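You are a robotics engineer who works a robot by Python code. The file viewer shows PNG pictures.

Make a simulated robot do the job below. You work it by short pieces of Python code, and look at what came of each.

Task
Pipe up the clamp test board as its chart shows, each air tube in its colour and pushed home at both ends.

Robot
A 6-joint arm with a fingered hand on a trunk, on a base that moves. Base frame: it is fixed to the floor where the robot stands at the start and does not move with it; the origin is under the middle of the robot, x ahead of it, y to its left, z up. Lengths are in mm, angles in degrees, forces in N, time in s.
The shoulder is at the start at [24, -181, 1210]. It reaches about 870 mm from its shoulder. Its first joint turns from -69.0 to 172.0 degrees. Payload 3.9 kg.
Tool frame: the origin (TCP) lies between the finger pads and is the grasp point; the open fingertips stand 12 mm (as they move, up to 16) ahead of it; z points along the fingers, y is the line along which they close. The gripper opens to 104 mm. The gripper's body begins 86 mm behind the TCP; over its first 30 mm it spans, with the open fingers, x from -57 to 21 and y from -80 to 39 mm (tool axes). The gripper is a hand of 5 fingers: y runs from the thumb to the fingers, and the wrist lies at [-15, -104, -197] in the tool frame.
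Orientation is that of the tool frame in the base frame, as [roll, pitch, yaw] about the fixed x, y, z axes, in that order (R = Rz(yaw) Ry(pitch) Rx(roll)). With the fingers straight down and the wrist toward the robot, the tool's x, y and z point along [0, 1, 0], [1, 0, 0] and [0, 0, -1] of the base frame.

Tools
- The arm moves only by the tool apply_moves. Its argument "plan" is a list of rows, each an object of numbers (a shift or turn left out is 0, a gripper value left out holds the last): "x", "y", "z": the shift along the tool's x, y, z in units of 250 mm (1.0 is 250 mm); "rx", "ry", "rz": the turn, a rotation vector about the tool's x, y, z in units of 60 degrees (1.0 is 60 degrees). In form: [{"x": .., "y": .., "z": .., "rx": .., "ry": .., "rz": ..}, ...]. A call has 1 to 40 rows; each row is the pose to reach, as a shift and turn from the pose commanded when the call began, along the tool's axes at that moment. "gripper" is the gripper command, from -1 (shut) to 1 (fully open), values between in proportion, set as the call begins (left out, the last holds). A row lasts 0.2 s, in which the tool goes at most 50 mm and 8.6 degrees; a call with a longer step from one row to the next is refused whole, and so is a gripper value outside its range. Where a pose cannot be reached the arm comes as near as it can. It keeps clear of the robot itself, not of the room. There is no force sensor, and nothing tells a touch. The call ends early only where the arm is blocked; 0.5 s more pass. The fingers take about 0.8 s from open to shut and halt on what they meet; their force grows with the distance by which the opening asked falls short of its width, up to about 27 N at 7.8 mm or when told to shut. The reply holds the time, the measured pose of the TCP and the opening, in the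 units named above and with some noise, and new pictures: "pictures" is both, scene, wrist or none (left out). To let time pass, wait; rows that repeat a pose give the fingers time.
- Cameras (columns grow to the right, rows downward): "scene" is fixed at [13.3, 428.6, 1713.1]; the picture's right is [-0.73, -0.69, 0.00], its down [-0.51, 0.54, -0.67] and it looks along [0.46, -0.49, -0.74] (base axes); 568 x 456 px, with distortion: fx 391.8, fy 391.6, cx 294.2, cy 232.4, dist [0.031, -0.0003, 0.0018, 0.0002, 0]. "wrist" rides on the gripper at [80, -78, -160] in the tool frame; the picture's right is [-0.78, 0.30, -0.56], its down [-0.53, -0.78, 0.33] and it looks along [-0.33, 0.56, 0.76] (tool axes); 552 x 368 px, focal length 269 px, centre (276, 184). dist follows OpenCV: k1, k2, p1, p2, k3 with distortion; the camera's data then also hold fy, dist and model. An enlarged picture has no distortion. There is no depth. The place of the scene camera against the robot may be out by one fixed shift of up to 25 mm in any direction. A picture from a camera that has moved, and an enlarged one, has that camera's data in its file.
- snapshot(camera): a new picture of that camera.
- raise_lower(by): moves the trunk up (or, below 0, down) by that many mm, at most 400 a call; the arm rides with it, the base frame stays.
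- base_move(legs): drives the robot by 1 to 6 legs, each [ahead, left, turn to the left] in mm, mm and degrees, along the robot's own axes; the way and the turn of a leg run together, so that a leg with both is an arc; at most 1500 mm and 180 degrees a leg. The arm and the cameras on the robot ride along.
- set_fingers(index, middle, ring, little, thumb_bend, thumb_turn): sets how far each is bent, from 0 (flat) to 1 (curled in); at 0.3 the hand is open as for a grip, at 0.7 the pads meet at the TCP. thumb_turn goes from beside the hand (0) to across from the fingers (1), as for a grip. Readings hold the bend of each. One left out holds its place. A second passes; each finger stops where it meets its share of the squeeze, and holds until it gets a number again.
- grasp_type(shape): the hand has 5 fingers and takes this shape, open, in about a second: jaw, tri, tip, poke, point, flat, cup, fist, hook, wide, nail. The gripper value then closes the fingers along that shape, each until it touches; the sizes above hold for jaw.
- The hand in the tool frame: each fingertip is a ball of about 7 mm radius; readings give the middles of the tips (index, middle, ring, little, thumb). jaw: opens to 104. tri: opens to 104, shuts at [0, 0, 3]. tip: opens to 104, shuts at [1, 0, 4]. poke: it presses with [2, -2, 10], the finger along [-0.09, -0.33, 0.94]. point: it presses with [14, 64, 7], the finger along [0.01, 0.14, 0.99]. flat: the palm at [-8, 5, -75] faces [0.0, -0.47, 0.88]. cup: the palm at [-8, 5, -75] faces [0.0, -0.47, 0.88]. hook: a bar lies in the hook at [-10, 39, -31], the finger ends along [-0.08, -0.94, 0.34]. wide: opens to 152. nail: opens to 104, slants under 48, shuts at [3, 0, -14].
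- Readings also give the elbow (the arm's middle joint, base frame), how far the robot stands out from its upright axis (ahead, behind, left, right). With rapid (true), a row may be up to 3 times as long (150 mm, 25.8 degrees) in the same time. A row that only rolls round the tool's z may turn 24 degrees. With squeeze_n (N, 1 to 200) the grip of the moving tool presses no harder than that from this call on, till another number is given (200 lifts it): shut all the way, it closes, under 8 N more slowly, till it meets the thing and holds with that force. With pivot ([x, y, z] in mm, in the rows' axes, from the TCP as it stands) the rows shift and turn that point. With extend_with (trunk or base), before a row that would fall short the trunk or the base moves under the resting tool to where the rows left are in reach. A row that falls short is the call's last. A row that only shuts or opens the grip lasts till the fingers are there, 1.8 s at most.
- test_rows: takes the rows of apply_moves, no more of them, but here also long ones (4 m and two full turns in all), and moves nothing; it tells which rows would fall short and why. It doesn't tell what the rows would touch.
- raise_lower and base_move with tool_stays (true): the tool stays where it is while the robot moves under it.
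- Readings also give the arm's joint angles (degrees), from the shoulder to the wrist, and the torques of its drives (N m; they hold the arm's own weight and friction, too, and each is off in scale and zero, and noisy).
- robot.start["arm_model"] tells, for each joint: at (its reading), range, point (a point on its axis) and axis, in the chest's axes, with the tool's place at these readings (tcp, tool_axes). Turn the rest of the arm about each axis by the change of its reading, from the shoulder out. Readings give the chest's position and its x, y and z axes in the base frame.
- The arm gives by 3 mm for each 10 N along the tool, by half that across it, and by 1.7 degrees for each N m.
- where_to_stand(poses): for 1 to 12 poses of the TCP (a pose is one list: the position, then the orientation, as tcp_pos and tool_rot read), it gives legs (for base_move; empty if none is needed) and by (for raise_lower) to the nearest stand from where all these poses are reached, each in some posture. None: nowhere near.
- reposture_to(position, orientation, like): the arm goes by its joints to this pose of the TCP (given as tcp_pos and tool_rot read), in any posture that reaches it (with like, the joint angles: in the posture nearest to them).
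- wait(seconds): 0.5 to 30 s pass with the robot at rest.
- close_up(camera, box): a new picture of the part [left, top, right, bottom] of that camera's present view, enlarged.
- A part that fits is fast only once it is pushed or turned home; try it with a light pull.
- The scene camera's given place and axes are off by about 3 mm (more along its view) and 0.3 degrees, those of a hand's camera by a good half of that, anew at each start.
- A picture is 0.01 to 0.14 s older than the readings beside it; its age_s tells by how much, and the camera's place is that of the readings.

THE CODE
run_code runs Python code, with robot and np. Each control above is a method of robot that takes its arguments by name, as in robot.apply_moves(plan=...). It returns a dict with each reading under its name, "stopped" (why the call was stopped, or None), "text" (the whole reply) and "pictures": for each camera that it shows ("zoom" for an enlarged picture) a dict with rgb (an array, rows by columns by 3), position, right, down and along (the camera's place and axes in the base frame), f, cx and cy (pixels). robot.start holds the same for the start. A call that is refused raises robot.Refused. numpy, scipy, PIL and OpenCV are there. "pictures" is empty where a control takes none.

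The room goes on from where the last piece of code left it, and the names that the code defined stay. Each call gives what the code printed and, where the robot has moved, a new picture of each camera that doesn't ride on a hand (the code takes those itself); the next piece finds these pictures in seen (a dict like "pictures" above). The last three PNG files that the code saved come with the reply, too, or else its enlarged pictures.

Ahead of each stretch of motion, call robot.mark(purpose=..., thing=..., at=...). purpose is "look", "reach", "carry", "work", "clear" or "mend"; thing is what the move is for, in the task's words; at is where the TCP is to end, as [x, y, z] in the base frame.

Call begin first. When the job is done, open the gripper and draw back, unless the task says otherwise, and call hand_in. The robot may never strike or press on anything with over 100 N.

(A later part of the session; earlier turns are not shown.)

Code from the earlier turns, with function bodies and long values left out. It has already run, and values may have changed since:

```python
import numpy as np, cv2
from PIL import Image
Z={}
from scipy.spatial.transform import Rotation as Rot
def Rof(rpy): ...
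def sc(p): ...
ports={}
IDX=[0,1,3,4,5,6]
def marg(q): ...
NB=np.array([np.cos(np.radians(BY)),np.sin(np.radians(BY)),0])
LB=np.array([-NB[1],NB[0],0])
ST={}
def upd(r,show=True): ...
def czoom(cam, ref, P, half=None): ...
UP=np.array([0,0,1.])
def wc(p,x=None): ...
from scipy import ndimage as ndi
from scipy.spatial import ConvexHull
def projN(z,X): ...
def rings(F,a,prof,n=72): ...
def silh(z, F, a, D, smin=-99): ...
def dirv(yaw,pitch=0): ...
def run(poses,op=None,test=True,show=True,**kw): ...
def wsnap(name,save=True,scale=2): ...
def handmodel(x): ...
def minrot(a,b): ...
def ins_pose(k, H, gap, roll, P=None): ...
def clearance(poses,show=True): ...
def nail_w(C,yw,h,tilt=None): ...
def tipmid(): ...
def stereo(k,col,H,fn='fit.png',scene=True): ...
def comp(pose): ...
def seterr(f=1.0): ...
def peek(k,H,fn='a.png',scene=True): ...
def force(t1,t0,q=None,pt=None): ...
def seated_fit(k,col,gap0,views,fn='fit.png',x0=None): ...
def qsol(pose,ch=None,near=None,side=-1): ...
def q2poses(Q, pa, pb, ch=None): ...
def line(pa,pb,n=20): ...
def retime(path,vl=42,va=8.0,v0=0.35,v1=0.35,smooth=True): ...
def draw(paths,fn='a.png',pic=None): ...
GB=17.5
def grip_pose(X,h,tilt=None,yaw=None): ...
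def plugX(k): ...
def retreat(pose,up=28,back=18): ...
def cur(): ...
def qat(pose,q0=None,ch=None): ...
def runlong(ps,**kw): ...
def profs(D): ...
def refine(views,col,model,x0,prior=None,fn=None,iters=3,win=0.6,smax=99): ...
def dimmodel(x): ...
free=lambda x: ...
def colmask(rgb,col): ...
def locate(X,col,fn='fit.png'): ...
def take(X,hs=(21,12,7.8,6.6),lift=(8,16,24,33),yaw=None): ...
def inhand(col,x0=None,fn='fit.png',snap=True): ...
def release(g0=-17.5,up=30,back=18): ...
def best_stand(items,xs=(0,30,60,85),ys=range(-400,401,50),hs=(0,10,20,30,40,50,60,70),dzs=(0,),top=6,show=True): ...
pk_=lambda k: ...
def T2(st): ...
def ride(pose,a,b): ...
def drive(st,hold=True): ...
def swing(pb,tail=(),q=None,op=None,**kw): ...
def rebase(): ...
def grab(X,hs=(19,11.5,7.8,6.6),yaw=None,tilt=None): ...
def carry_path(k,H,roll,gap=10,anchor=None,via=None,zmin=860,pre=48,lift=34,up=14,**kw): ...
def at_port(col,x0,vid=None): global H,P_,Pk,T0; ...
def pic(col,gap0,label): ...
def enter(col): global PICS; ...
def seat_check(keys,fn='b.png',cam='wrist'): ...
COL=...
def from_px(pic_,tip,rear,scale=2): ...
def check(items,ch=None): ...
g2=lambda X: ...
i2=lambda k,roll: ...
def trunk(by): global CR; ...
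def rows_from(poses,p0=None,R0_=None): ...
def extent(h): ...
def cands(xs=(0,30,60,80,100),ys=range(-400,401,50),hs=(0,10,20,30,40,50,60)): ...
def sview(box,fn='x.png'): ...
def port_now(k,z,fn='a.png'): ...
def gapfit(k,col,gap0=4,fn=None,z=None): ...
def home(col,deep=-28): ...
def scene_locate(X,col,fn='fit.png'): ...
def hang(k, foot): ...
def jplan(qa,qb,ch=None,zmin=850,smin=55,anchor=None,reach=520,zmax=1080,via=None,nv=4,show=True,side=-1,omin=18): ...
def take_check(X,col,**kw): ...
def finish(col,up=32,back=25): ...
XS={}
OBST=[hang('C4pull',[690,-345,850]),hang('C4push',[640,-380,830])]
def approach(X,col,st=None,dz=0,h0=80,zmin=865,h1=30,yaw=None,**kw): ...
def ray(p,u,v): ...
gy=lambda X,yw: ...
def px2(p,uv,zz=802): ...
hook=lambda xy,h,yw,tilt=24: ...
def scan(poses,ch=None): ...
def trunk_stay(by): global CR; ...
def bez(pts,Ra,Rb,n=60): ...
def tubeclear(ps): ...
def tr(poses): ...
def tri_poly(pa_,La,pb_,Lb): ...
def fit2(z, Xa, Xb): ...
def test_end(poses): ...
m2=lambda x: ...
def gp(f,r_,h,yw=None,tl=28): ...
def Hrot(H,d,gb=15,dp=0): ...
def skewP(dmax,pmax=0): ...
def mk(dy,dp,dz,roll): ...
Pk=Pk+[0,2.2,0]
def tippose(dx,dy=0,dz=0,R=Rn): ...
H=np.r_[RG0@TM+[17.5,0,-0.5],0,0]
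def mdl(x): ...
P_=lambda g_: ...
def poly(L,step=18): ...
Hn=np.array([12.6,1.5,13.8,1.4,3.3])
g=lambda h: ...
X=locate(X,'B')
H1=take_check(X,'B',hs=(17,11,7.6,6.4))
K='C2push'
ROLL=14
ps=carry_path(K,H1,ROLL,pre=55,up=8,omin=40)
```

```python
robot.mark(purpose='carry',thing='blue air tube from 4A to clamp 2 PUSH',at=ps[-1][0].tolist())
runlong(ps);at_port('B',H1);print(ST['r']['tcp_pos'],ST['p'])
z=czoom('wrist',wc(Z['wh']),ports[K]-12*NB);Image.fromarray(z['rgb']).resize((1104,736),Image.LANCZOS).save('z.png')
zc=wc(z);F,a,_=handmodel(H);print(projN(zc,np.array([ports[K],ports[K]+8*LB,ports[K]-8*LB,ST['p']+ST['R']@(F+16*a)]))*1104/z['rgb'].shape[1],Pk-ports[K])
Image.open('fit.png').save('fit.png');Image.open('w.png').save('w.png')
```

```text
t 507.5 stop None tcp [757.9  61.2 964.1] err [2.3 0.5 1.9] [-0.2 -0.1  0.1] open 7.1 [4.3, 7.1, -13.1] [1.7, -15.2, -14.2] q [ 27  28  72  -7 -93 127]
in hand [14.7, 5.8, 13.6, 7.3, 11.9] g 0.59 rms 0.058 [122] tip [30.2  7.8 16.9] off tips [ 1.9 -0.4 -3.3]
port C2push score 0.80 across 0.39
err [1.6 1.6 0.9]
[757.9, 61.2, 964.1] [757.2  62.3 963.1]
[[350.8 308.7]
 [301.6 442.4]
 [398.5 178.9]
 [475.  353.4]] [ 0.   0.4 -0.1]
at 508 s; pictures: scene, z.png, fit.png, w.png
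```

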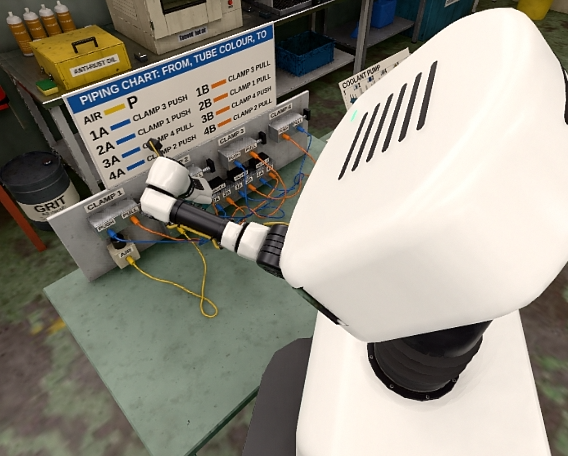

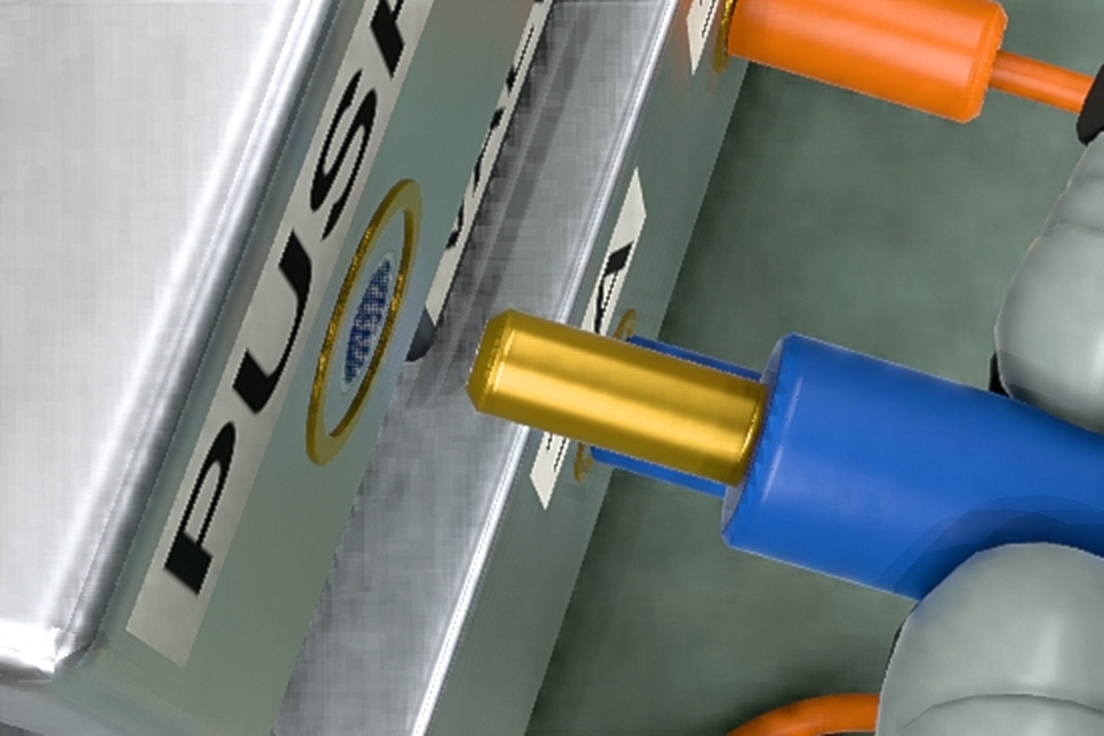

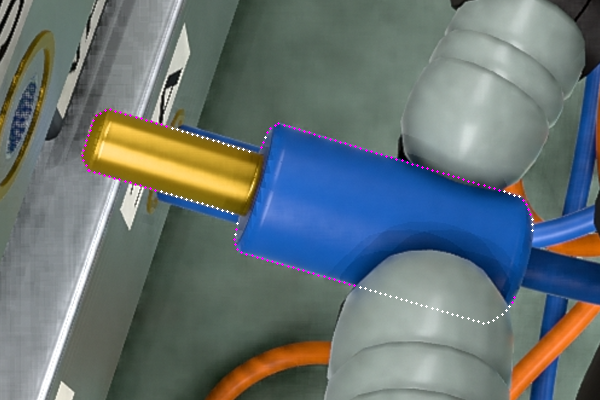

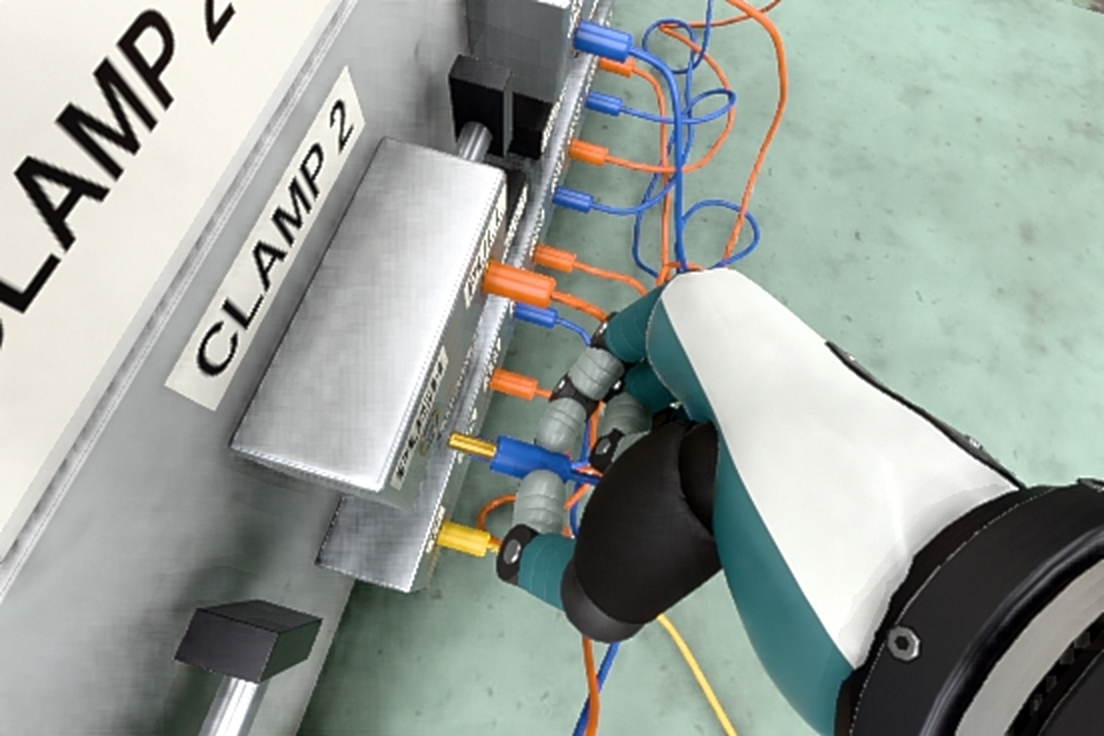

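```python
def P_(g_):
    s=float(np.clip((-4-g_)/11,0,1));He=(1-s)*Hrot(H,0,gb=-16,dp=2)+s*(Hrot(H,4,gb=18,dp=10)+[0,0,1.0,0,0]);return ins_pose(K,He,g_,ROLL,Pk)
c=clearance([P_(g_) for g_ in (3,0,-4,-6.5,-10,-15,-22)]);tubeclear([P_(g_) for g_ in (3,-6.5,-22)])
for g_ in (3,-4,-15,-28): print(g_,P_(g_)[0],np.round(qsol(P_(g_))[IDX]))
assert c['cam'][0]>=4
PICS=[]
robot.mark(purpose='work',thing='push blue air tube plug into clamp 2 PUSH',at=P_(-16)[0].tolist())
run(line(cur(),P_(4.5),3)[1:]+[P_(3)])
H3=inhand('B',H);print('err',ST['p']-ST['cp'])
F,a,_=handmodel(H3);pt,Rt=np.array(ST['r']['tcp_pos']),Rof(ST['r']['tool_rot'])
print('tip-port cam',ST['p']+ST['R']@(F+16*a)-ports[K],'tcp',pt+Rt@(F+16*a)-ports[K],'axis',ST['R']@a)
z=czoom('wrist',wc(Z['wh']),ports[K]-12*NB);Image.fromarray(z['rgb']).resize((1104,736),Image.LANCZOS).save('z.png')
zc=wc(z);print(projN(zc,np.array([ports[K],ports[K]+8*LB,ports[K]-8*LB,ST['p']+ST['R']@(F+16*a)]))*1104/z['rgb'].shape[1])
```

```text
clear board/table {'cam': (24, 343), 'stalk': (67, 337), 'body': (38, 201), 'thumbbase': (27, 212), 'knuck': (26, 178), 'wrist': (86, 293), 'little': (58, 168), 'ring': (41, 164), 'mid': (26, 166)}
tubes {'cam': 194, 'stalk': 184, 'body': 63, 'thumbbase': 91, 'knuck': 21, 'wrist': 147, 'little': 44, 'ring': 28, 'mid': 16, 'tips': 39, 'pin': 55}
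3 [760.7  62.5 962.8] [ 35.  28.  61.  -6. -96. 123.]
-4 [767.6  62.2 962.8] [ 37.  28.  58.  -7. -95. 122.]
-15 [780.3  61.6 963.2] [ 32.  28.  64.  -8. -88. 126.]
-28 [793.3  61.1 963.2] [ 35.  28.  58.  -9. -85. 125.]
t 509.5 stop None tcp [760.7  61.8 962.5] err [ 0.  -0.7 -0.3] [-0.3 -0.3 -0.1] open 7.1 [4.3, 7.1, -13.1] [1.6, -15.0, -15.8] q [ 35  27  62  -7 -97 123]
in hand [15.4, 6.7, 15.1, 19.9, 34.1] g 0.44 rms 0.065 [76] tip [27.8 11.2 24.1] off tips [ 6.4 -2.2 -8.7]
err [ 0.6 -1.   0.2]
tip-port cam [-3.   1.2  8.4] tcp [-3.5  1.6  7.8] axis [0.9 0.  0.5]
[[342.7 310.5]
 [298.9 450.4]
 [385.1 174.9]
 [394.9 316.3]]
at 510 s; pictures: scene, fit.png, z.png
```

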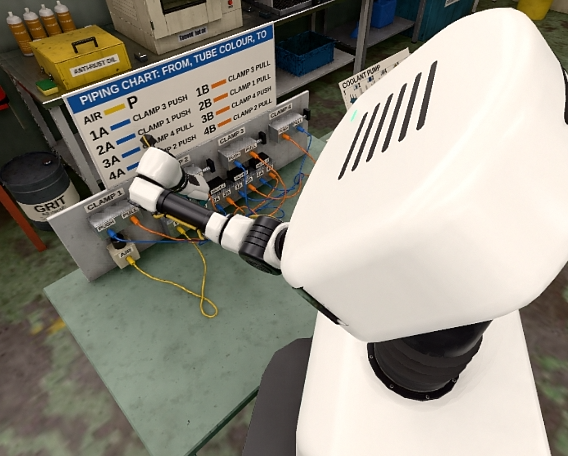

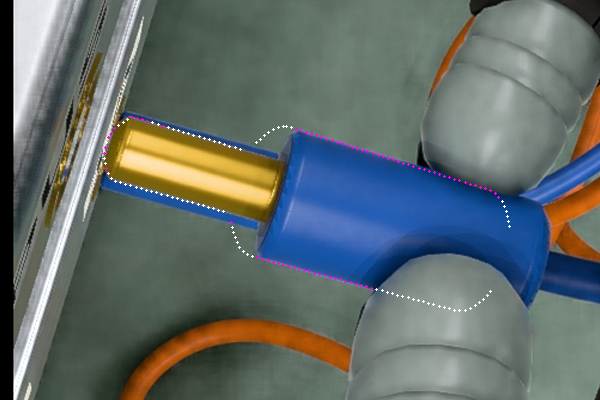

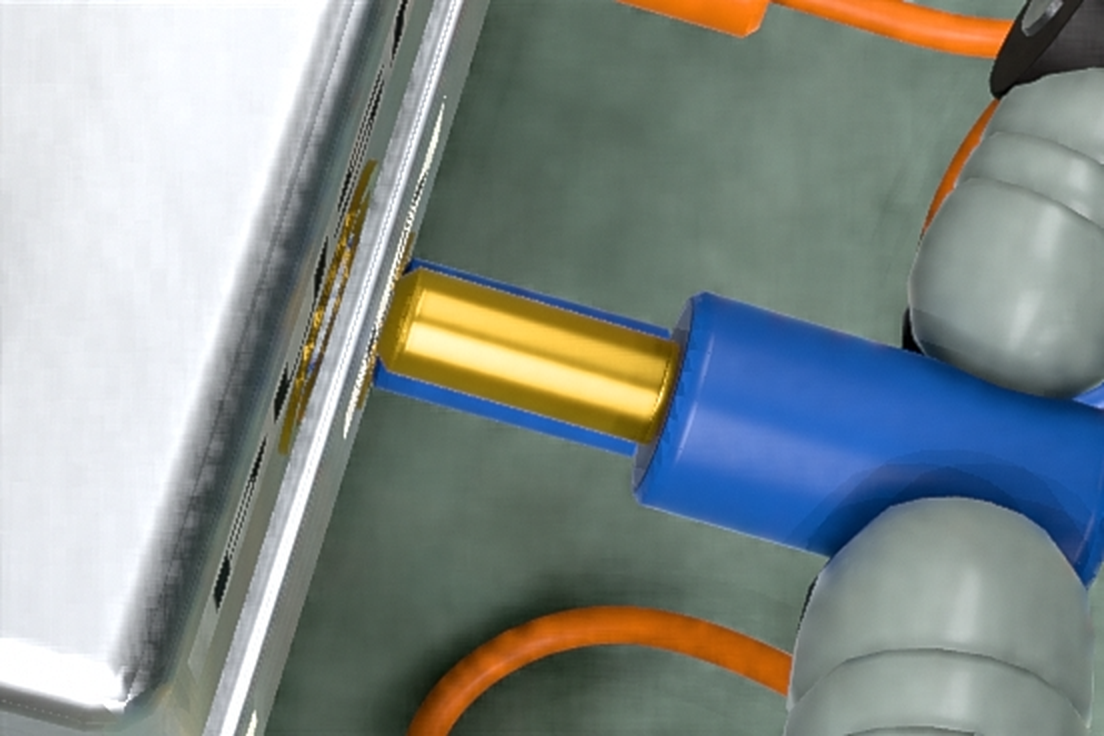

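```python
zt=ST['zt'];m=tipmid()
def prior(x):
    c=x[:3]-GB*dirv(x[3],x[4]);return np.array([(c[1]-m[1]+0.7)/2,(c[2]-m[2]+3)/3,x[3]/15,x[4]/25])
H3,rms=refine([zt],'B',handmodel,H,prior,fn='fit.png',iters=6);print(H,H3,rms,refine.n,refine.sd)
F,a,_=handmodel(H3)
print('tip-port cam',ST['p']+ST['R']@(F+16*a)-ports[K],'tcp',pt+Rt@(F+16*a)-ports[K],'axis',ST['R']@a)
# same view without hand pose: blue cylinder only
```

```text
[14.7  5.8 13.6  7.3 11.9] [15.1  5.6 12.7 12.8 22.5] 0.05672024607510119 [82] [0.1 0.1 0.3 0.4 0.7]
tip-port cam [-2.5  0.   2.6] tcp [-3.1  0.4  2. ] axis [ 1.  -0.   0.2]
at 510 s; pictures: fit.png
```

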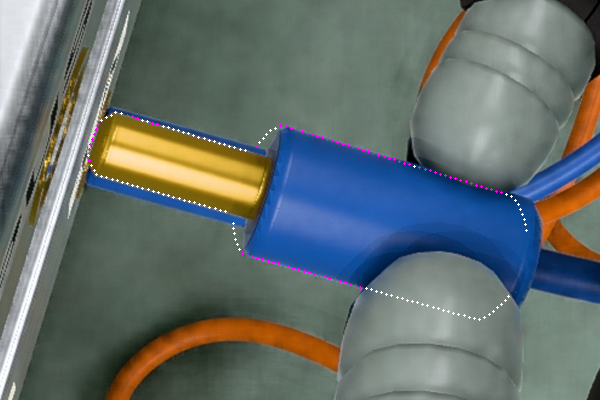

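```python
im=zt['rgb'].astype(int);mk_=colmask(zt['rgb'],'B')
def ov(x,fn):
    F,a,D=handmodel(x);pb,pp=profs(D);U=projN(zt,np.vstack([rings(F,a,pb),rings(F,a,pp)]));i,j,t,s_=silh(zt,F,a,D);u=U[i]*(1-t)+U[j]*t
    I=cv2.resize(zt['rgb'],None,fx=2,fy=2,interpolation=cv2.INTER_CUBIC)
    for p in u*2+.5: cv2.circle(I,(int(round(p[0])),int(round(p[1]))),1,(255,0,255),-1)
    Image.fromarray(I).save(fn)
ov(H,'a.png')
# mask restricted to the neighbourhood of the earlier outline, with only brass on the pin
F,a,D=handmodel(H);pb,pp=profs(D)
def hullmask(P,grow):
    U=projN(zt,P);M=np.zeros(im.shape[:2],np.uint8);cv2.fillConvexPoly(M,U[ConvexHull(U).vertices].round().astype(np.int32),1);return cv2.dilate(M,np.ones((grow,grow),np.uint8))>0
blue=(im[...,2]>im[...,0]+25);brass=(im[...,0]>im[...,2]+35)
M=(hullmask(rings(F,a,pb),13)&blue)|(hullmask(rings(F,a,pp),11)&brass);M=ndi.binary_closing(M,iterations=2);M=ndi.binary_fill_holes(M)
_cm=colmask;colmask=lambda rgb,col:M
try:
    H3,rms=refine([zt],'B',handmodel,H,prior,fn='fit.png',iters=6,win=0.45)
finally: colmask=_cm
print(H,H3,rms,refine.n,refine.sd);F,a,_=handmodel(H3)
print('tip-port cam',ST['p']+ST['R']@(F+16*a)-ports[K],'tcp',pt+Rt@(F+16*a)-ports[K],'axis',ST['R']@a)
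```

```text
[14.7  5.8 13.6  7.3 11.9] [14.5  6.5 14.9  9.5 15.2] 0.0644603308353429 [144] [0.1 0.1 0.2 0.4 0.7]
tip-port cam [-2.3  0.1  2.8] tcp [-2.9  0.5  2.2] axis [ 1.  -0.   0.1]
at 510 s; pictures: a.png, fit.png
```

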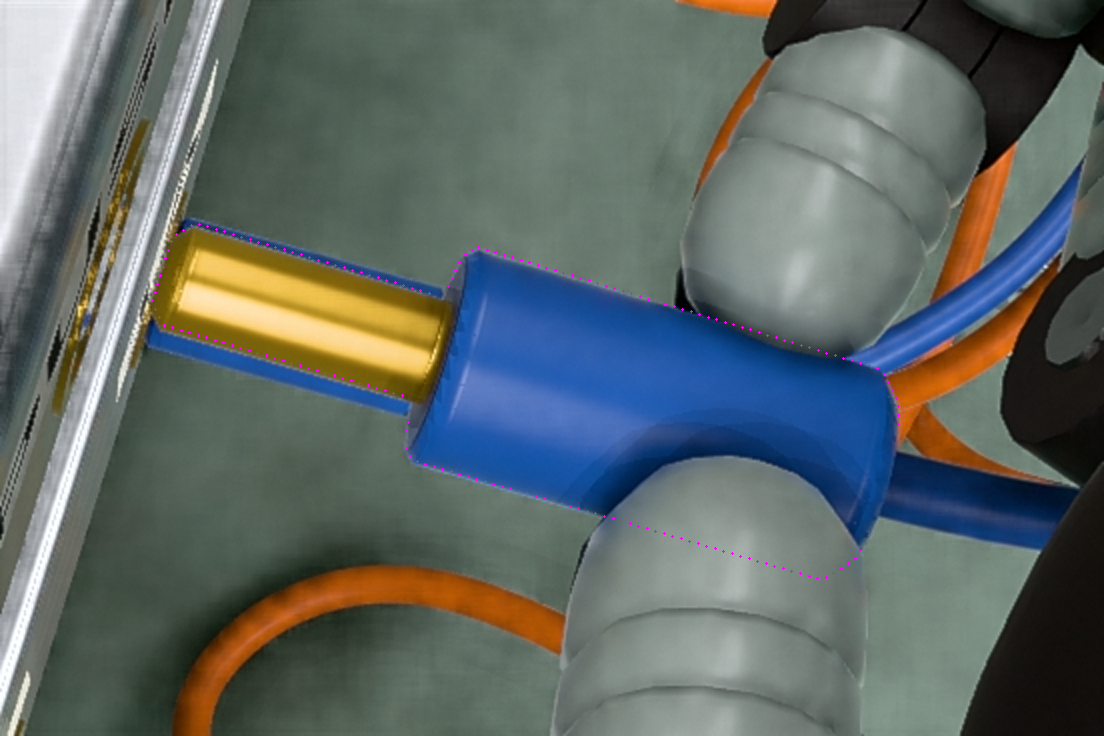

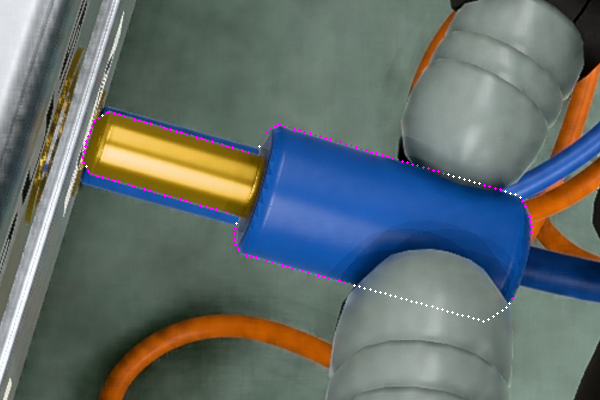

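```python
ST['p']=(ST['p']+pt)/2;rebase();p0,R0=cur()
run([(p0+d*NB+[0,0.35,-0.6],R0) for d in (1.2,2.6,4,5.4,6.8)])
g,hg=pic('B',12,'in')
z=czoom('wrist',wc(Z['wh']),ports[K]-12*NB);Image.fromarray(z['rgb']).resize((1104,736),Image.LANCZOS).save('z.png');print(ST['p'])
```

```text
t 510.9 stop None tcp [766.5  61.6 961.5] err [-1.3 -0.1 -0.7] [-0.   0.2  0.1] open 7.0 [4.3, 7.1, -13.1] [1.6, -15.0, -15.8] q [ 36  27  59  -8 -96 123]
C2push gap 13.2 yaw -2.1 off 0.7 0.51
    in gap 13.2 hand 12.9 force [-0.2  0.7  0.4]
[766.7  63.  962.6]
at 511 s; pictures: scene, ins.png, z.png
```

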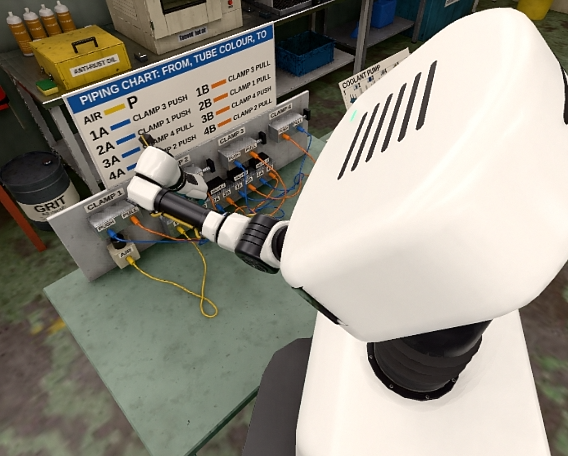

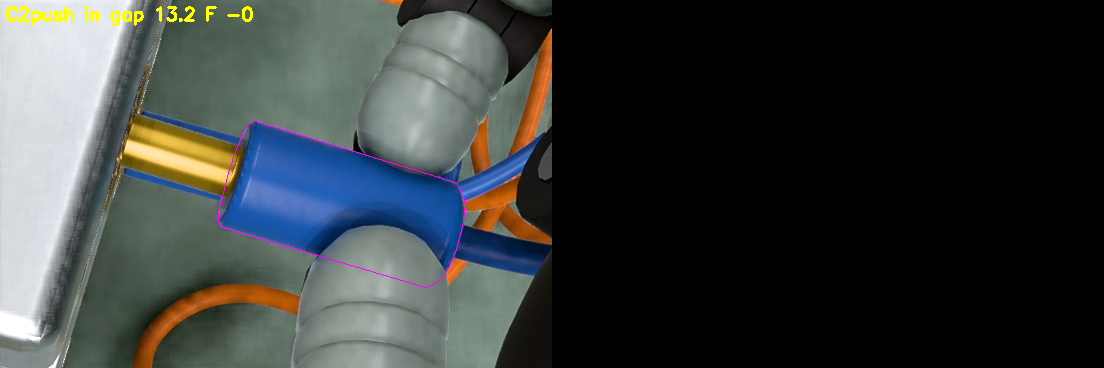

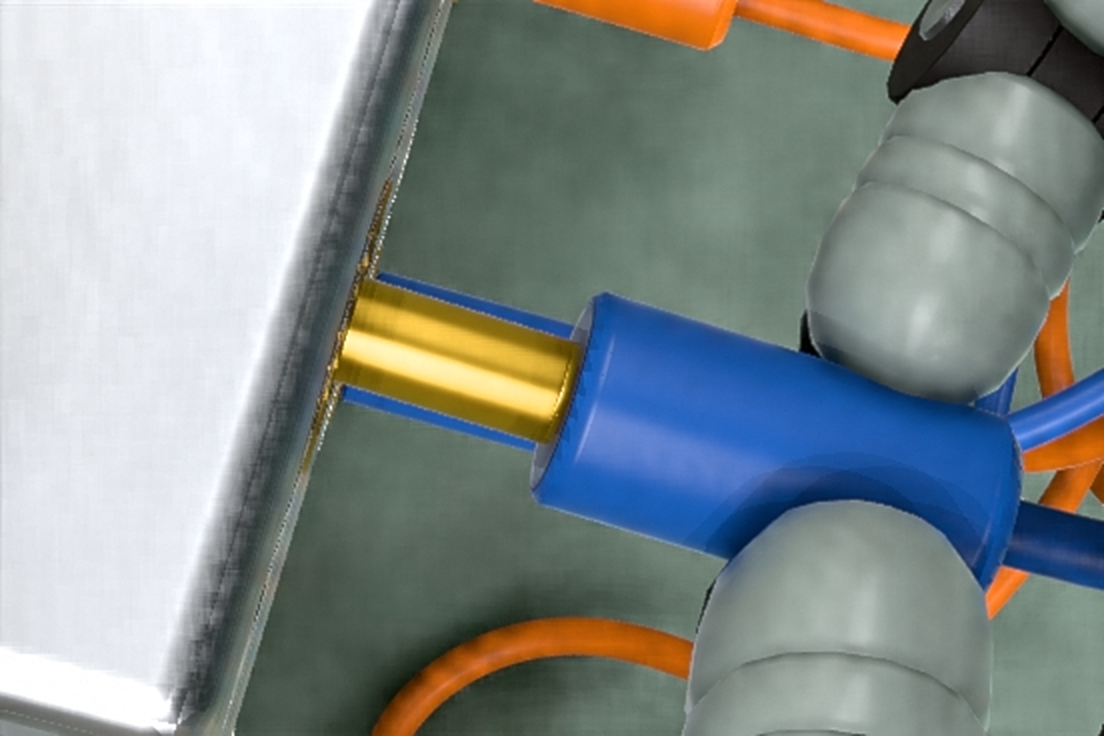

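```python
def P_(g_):
    s=float(np.clip((-4-g_)/11,0,1));He=(1-s)*Hrot(H,0,gb=-16,dp=2)+s*(Hrot(H,1.5,gb=18,dp=10)+[0,0,0.3,0,0]);p,R=ins_pose(K,He,g_,ROLL,Pk);return (p+[0.5,-0.1,-0.3],R)
print(cur()[0],[P_(g_)[0] for g_ in (-3.6,-6.5,-15,-28)])
run([P_(g_) for g_ in (-5.2,-7,-7,-7,-7,)][:2]);
run([P_(g_) for g_ in (-7,-7,-7,-10,-14,-18,-22,-25.5,-28)],op=0,squeeze_n=200)
g,hg=pic('B',0,'push')
Image.fromarray(ST['zw']['rgb']).resize((1104,736),Image.LANCZOS).save('z.png')
```

```text
[767.8  61.7 962.2] [array([767.7,  62.1, 962.5]), array([771. ,  61.9, 962.7]), array([780.6,  61.3, 963.5]), array([793.6,  60.7, 963.5])]
t 511.8 stop None tcp [770.2  61.6 962.5] err [-1.4 -0.3 -0.3] [0.2 0.2 0.4] open 7.1 [4.4, 7.3, -12.8] [1.6, -15.0, -15.8] q [ 36  28  60  -7 -94 123]
t 514.1 stop None tcp [785.   62.5 964.2] err [-8.6  1.8  0.7] [0.3 0.3 0.5] open 3.5 [3.0, 7.9, -13.3] [-1.6, -11.7, -15.9] q [ 35  27  58 -10 -88 127]
C2push gap 3.3 yaw 1.3 off 0.0 0.52
    push gap 3.3 hand -5.8 force [19.4 -6.4 -2.4]
at 514 s; pictures: scene, ins.png, z.png
```

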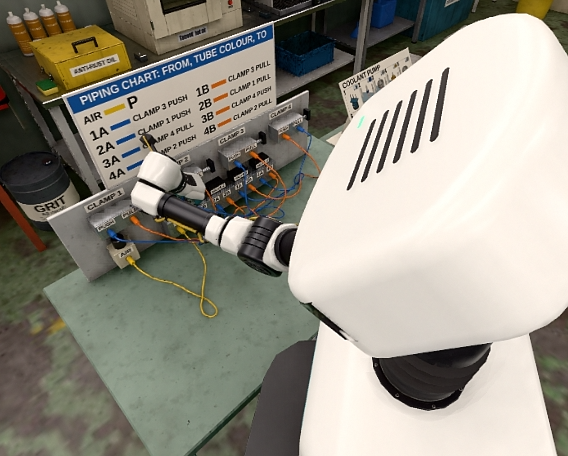

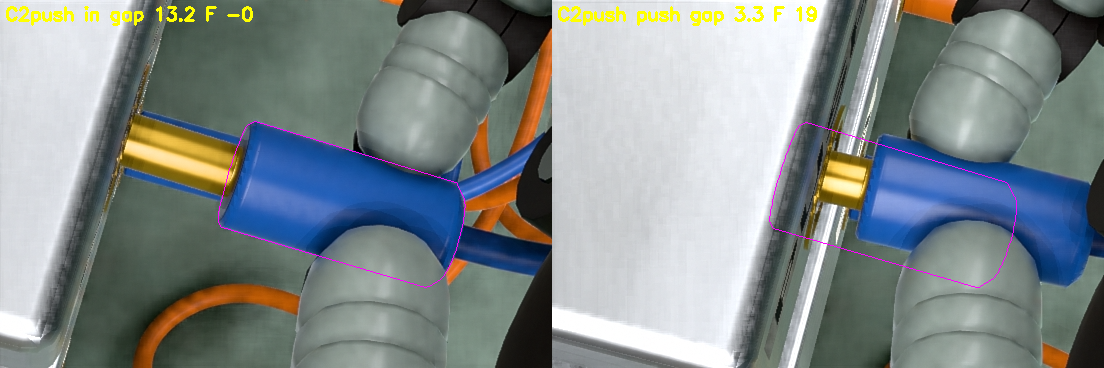

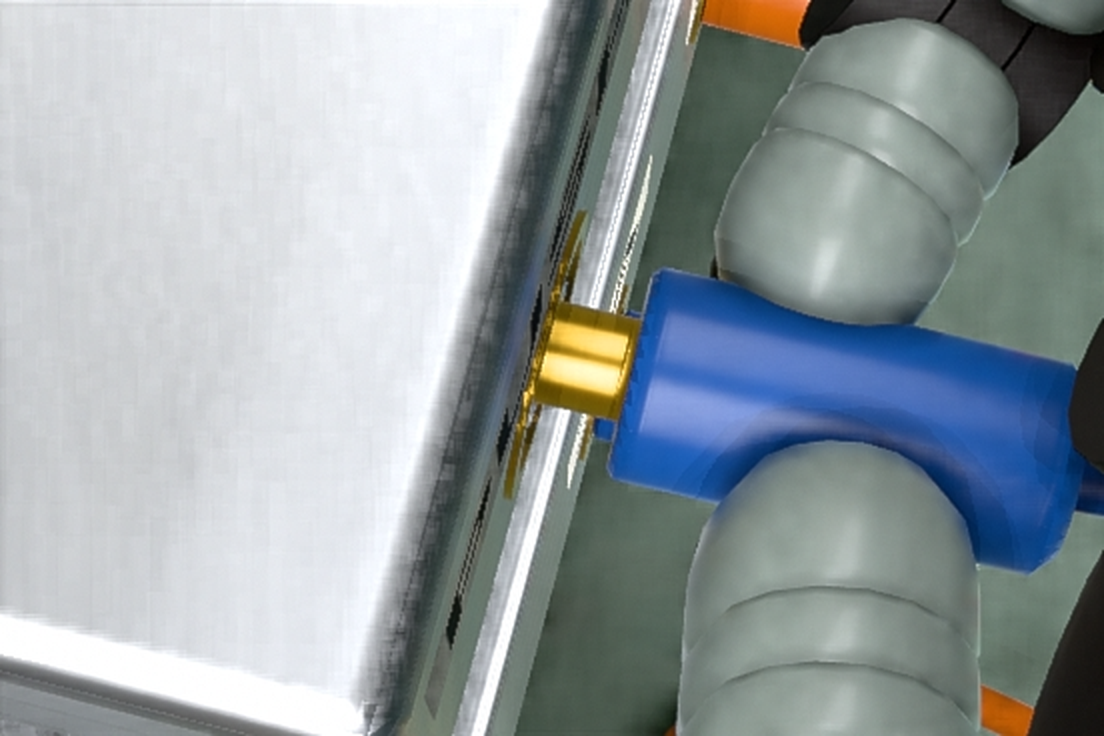

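```python
p0,R0=cur();tm=ST['tips'][[0,4]].mean(0)
def adj(dx,dy,dz,dyaw):
    R=Rot.from_euler('z',dyaw,degrees=True).as_matrix()@R0;return (p0+R0@tm-R@tm+dx*NB+dy*LB+dz*UP,R)
pp=[adj(0.5,2,0.3,-2),adj(2,3.4,0.5,-4),adj(3.6,3.4,0.5,-4)]
print(tr(pp));r=upd(robot.apply_moves(plan=rows_from(pp,ST['cp'],ST['cR'])),False);ST['cp'],ST['cR']=pp[-1][0].copy(),pp[-1][1].copy();print(r['stopped'],r['tcp_pos'],ST['cp'],r['fingertips'])
g,hg=pic('B',0,'push more')
Image.fromarray(ST['zw']['rgb']).resize((1104,736),Image.LANCZOS).save('z.png')
```

```text
every row is in reach
None [790.8, 62.8, 963.8] [797.4  63.6 964. ] [[3.0, 7.9, -13.3], [-9.1, -4.3, -57.8], [-24.9, -3.5, -65.4], [-38.1, -4.5, -70.3], [-1.6, -11.7, -15.9]]
C2push gap 0.5 yaw -1.0 off 0.8 0.55
    push more gap 0.5 hand -8.7 force [13.  -1.5  1.3]
at 515 s; pictures: scene, ins.png, z.png
```

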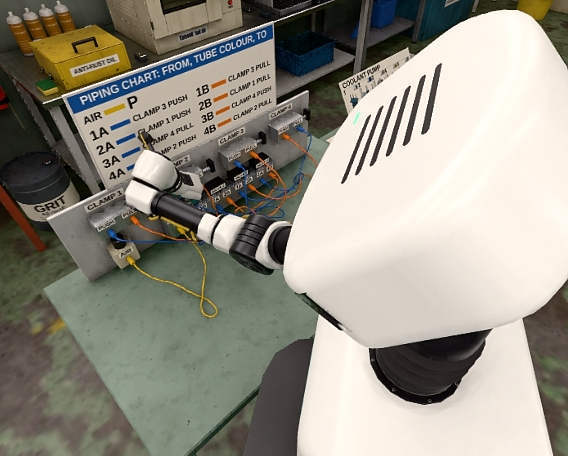

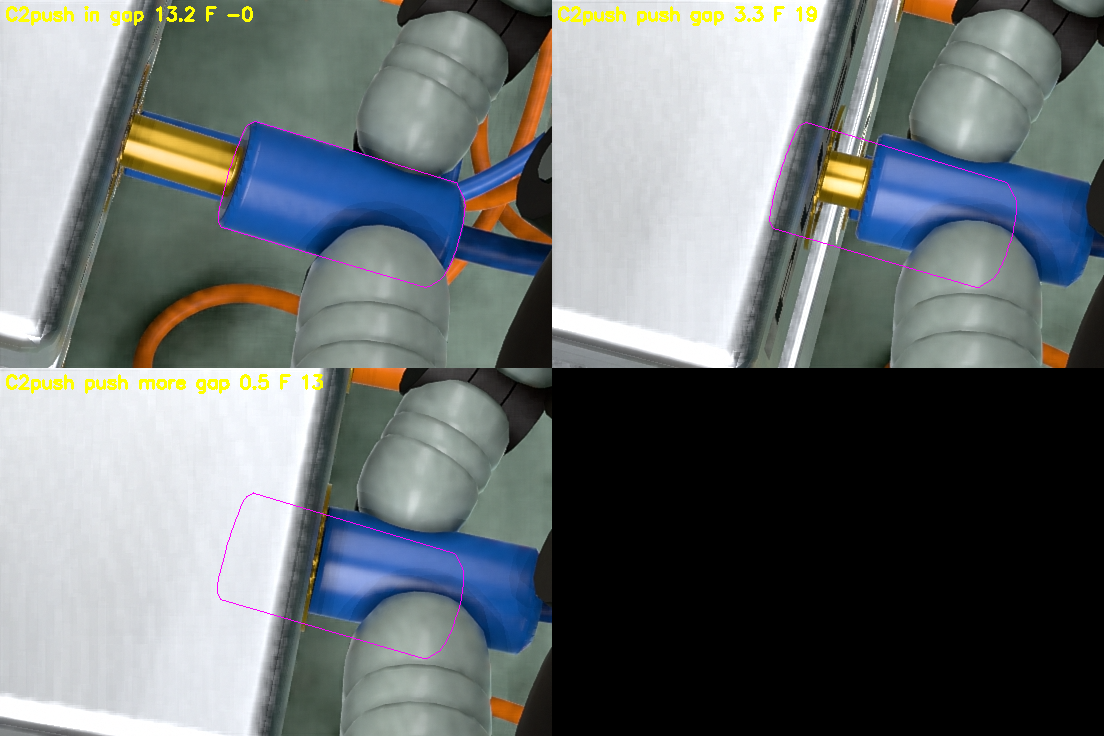

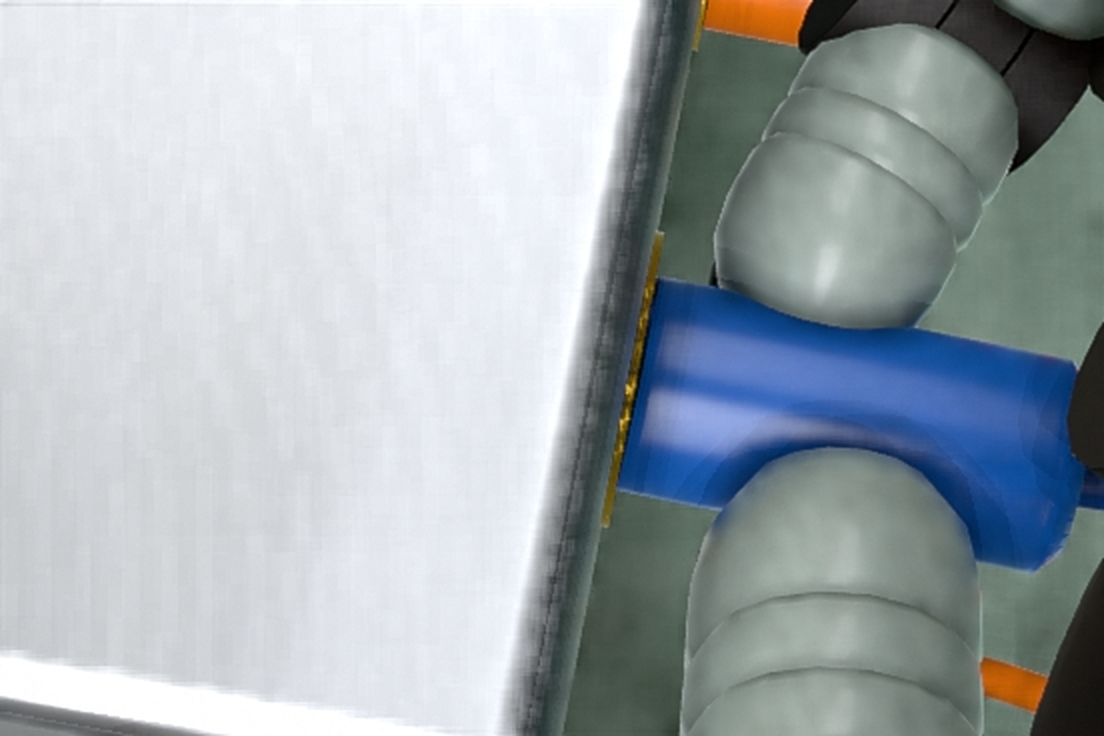

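```python
run([adj(-0.5,3.2,0.5,-3),adj(-4,3,0.3,-2.5),adj(-8.6,3,0.3,-2.5)]);g,hg=pic('B',0,'pull')
Image.fromarray(ST['zw']['rgb']).resize((1104,736),Image.LANCZOS).save('z.png')
```

```text
t 515.8 stop None tcp [788.1  64.3 964.5] err [3.  0.5 0.7] [-0.   0.3  0.5] open 2.8 [5.0, 7.3, -12.6] [0.5, -12.4, -14.5] q [ 36  26  59 -11 -90 129]
C2push gap -0.9 yaw -2.1 off 1.2 0.62
    pull gap -0.9 hand -7.6 force [-9.5  3.2  3. ]
at 516 s; pictures: scene, ins.png, z.png
```

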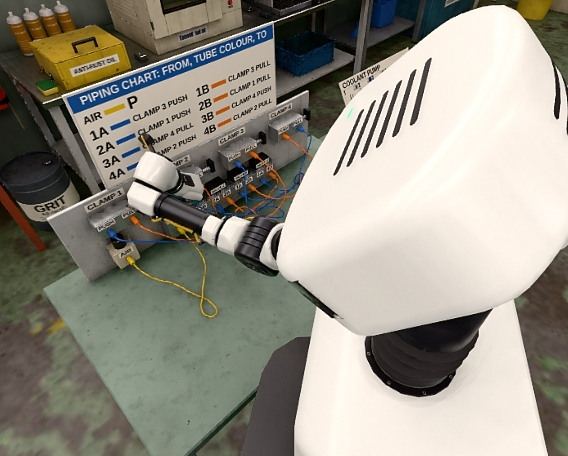

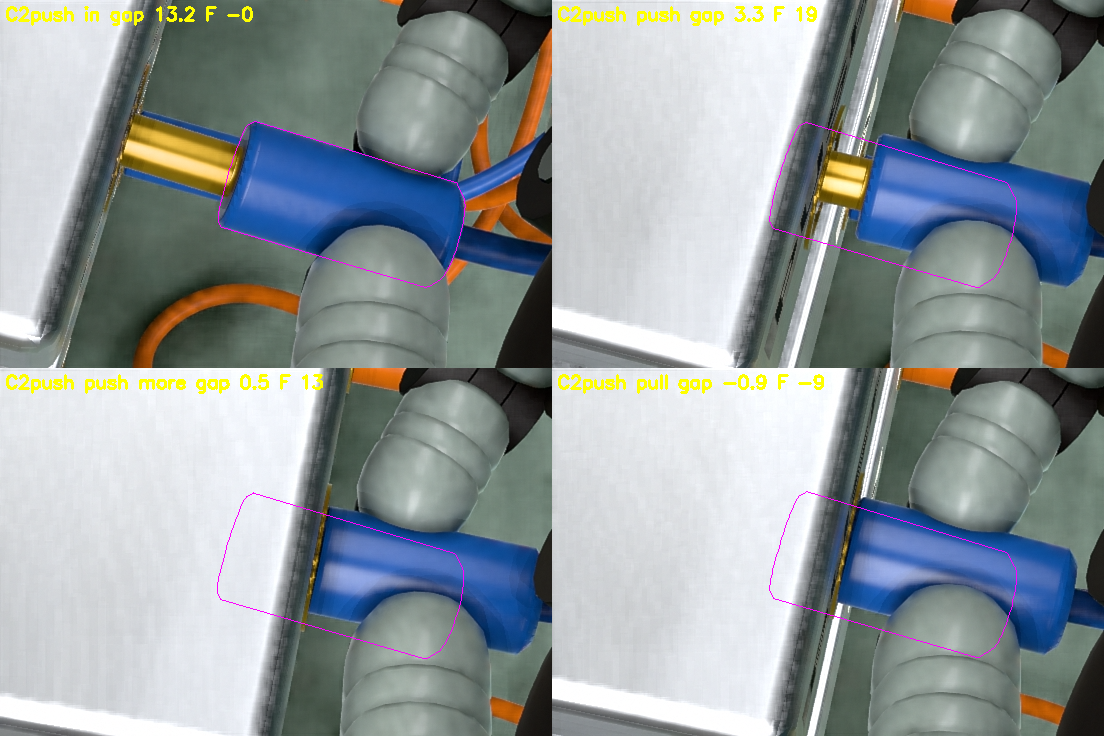

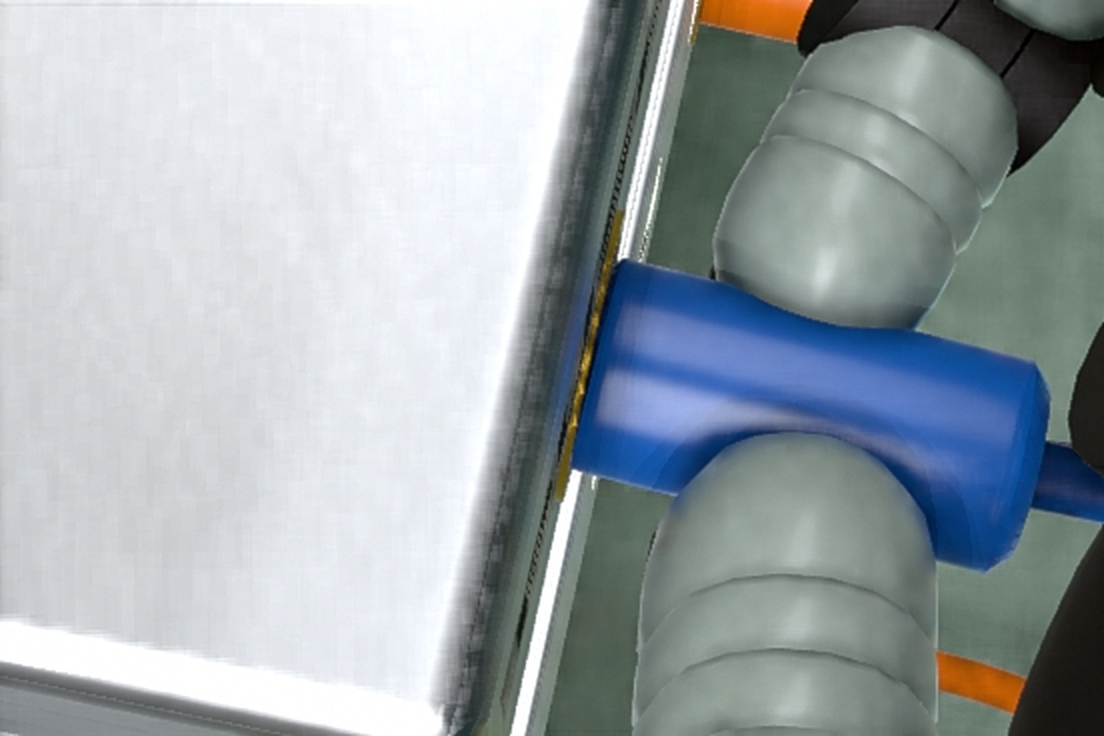

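```python
pr=adj(-5.5,2.6,0.3,-2.5)
robot.mark(purpose='clear',thing='air tube plug in clamp 2 PUSH',at=retreat(pr,34,34)[0].tolist())
run([pr,pr,retreat(pr,12,3),retreat(pr,34,34)],op=23)
seat_check([K,'C2pull']);Image.fromarray(Z['wh']['rgb']).resize((1104,736),Image.LANCZOS).save('w.png')
seat_check(['1A','1B'],fn='a.png')
```

```text
t 517.8 stop None tcp [ 754.6   58.  1000.7] err [-0.6 -2.9  2. ] [-0.2  0.4  0.2] open 23.1 [1.5, 18.3, -13.9] [2.3, -18.8, -14.7] q [  30   29   75   -7 -100  129]
C2push gap -0.5 yaw -1.0 off 0.3 0.66
C2pull gap -0.3 yaw -0.1 off 0.0 0.81
1A gap 0.5 yaw 0.1 off 0.1 0.45
1B gap 0.2 yaw -0.0 off 0.1 0.87
at 518 s; pictures: scene, b.png, w.png, a.png
```

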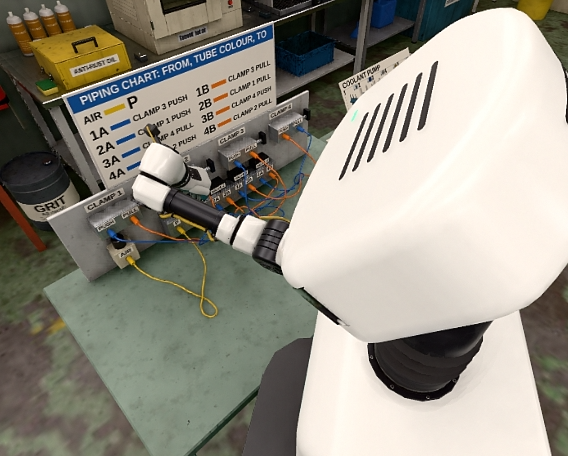

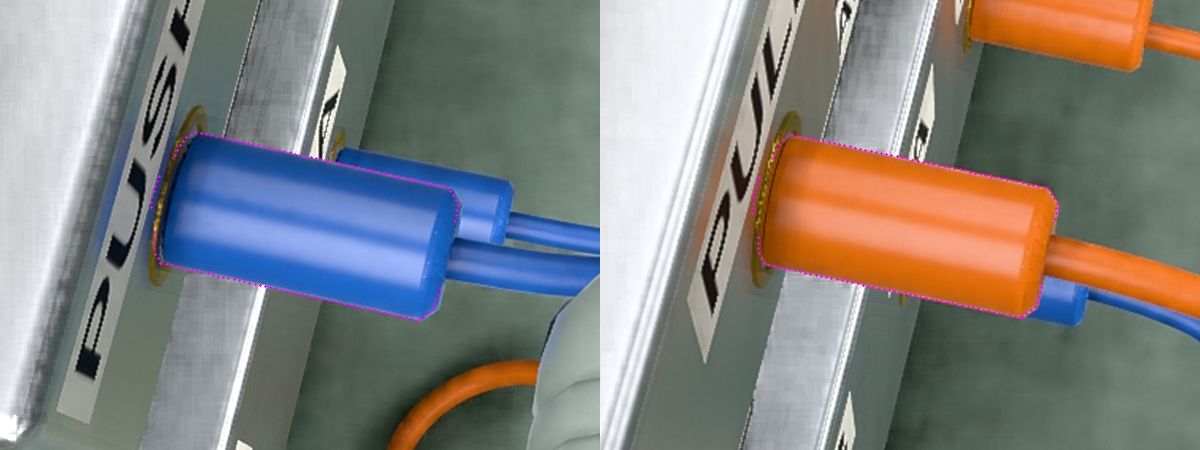

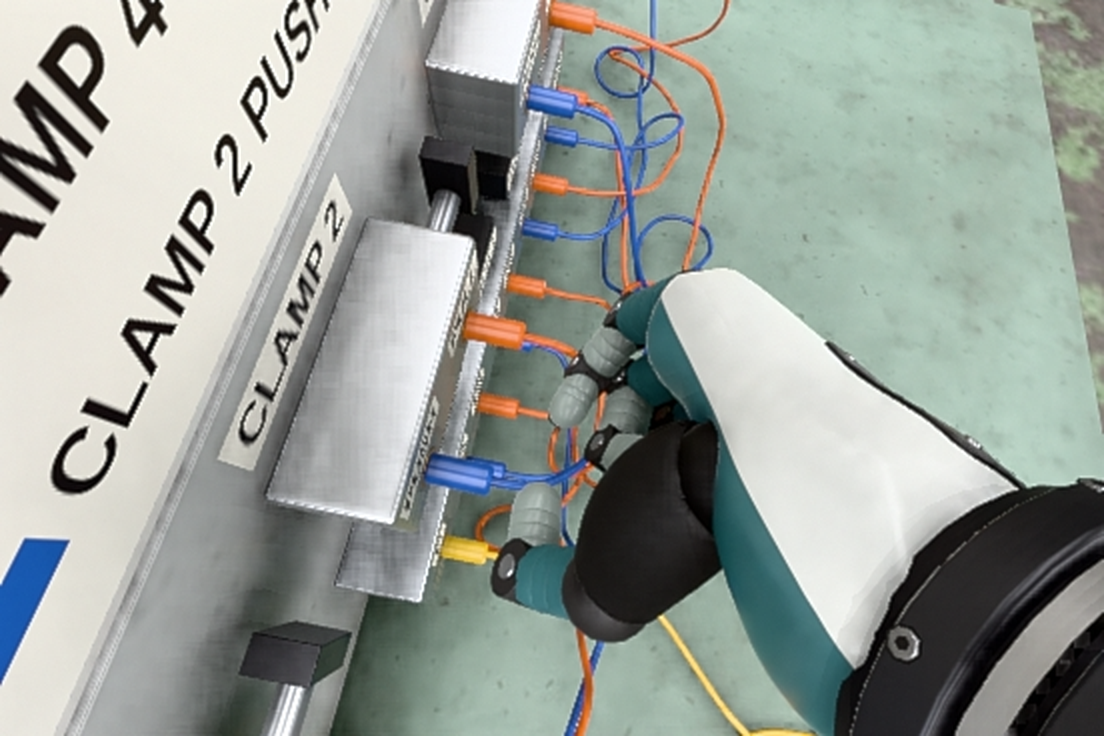

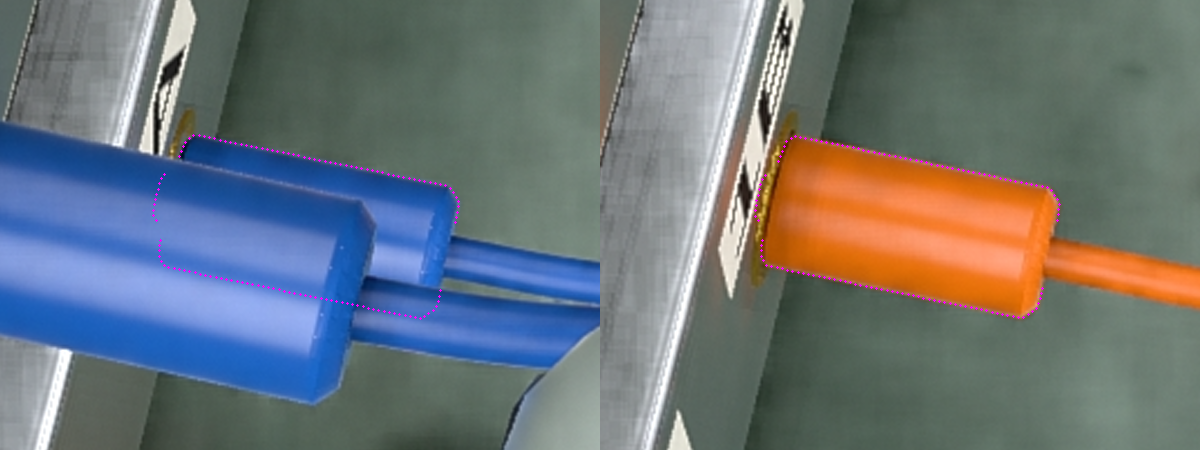

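```python
def seats(keys,fn,cam='wrist'):
    ims=[];ref=wc(wsnap('wh',save=False)) if cam=='wrist' else sc(Z['s0'])
    for k in keys:
        z=czoom(cam,ref,ports[k]-13*NB);z=wc(z) if cam=='wrist' else sc(z);gapfit(k,COL[k],0,fn='tmp.png',z=z);im=np.array(Image.open('tmp.png'))[75:375,60:540].copy();cv2.putText(im,k,(5,25),0,0.9,(255,255,0),2);ims.append(im)
    import os;os.remove('tmp.png');ims+=[ims[0]*0]*(-len(ims)%3);Image.fromarray(np.vstack([np.hstack(ims[i:i+3]) for i in range(0,len(ims),3)])).save(fn)
seats(['P','2A','2B','3A','3B','4A','4B','C3push','C3pull'],'a.png')
```

```text
P gap 0.0 yaw 0.3 off 0.1 0.74
2A gap 0.0 yaw 0.9 off 0.5 0.43
2B gap 0.4 yaw -0.1 off -0.0 0.85
3A gap 0.3 yaw 0.3 off -0.0 0.87
3B gap 0.2 yaw -0.0 off -0.1 0.76
4A gap 0.4 yaw 0.1 off 0.0 0.86
4B gap 0.9 yaw -1.4 off 0.1 0.44
C3push gap -0.3 yaw -0.7 off 0.1 0.64
C3pull gap 0.0 yaw -1.0 off -0.0 0.82
at 518 s; pictures: a.png
```

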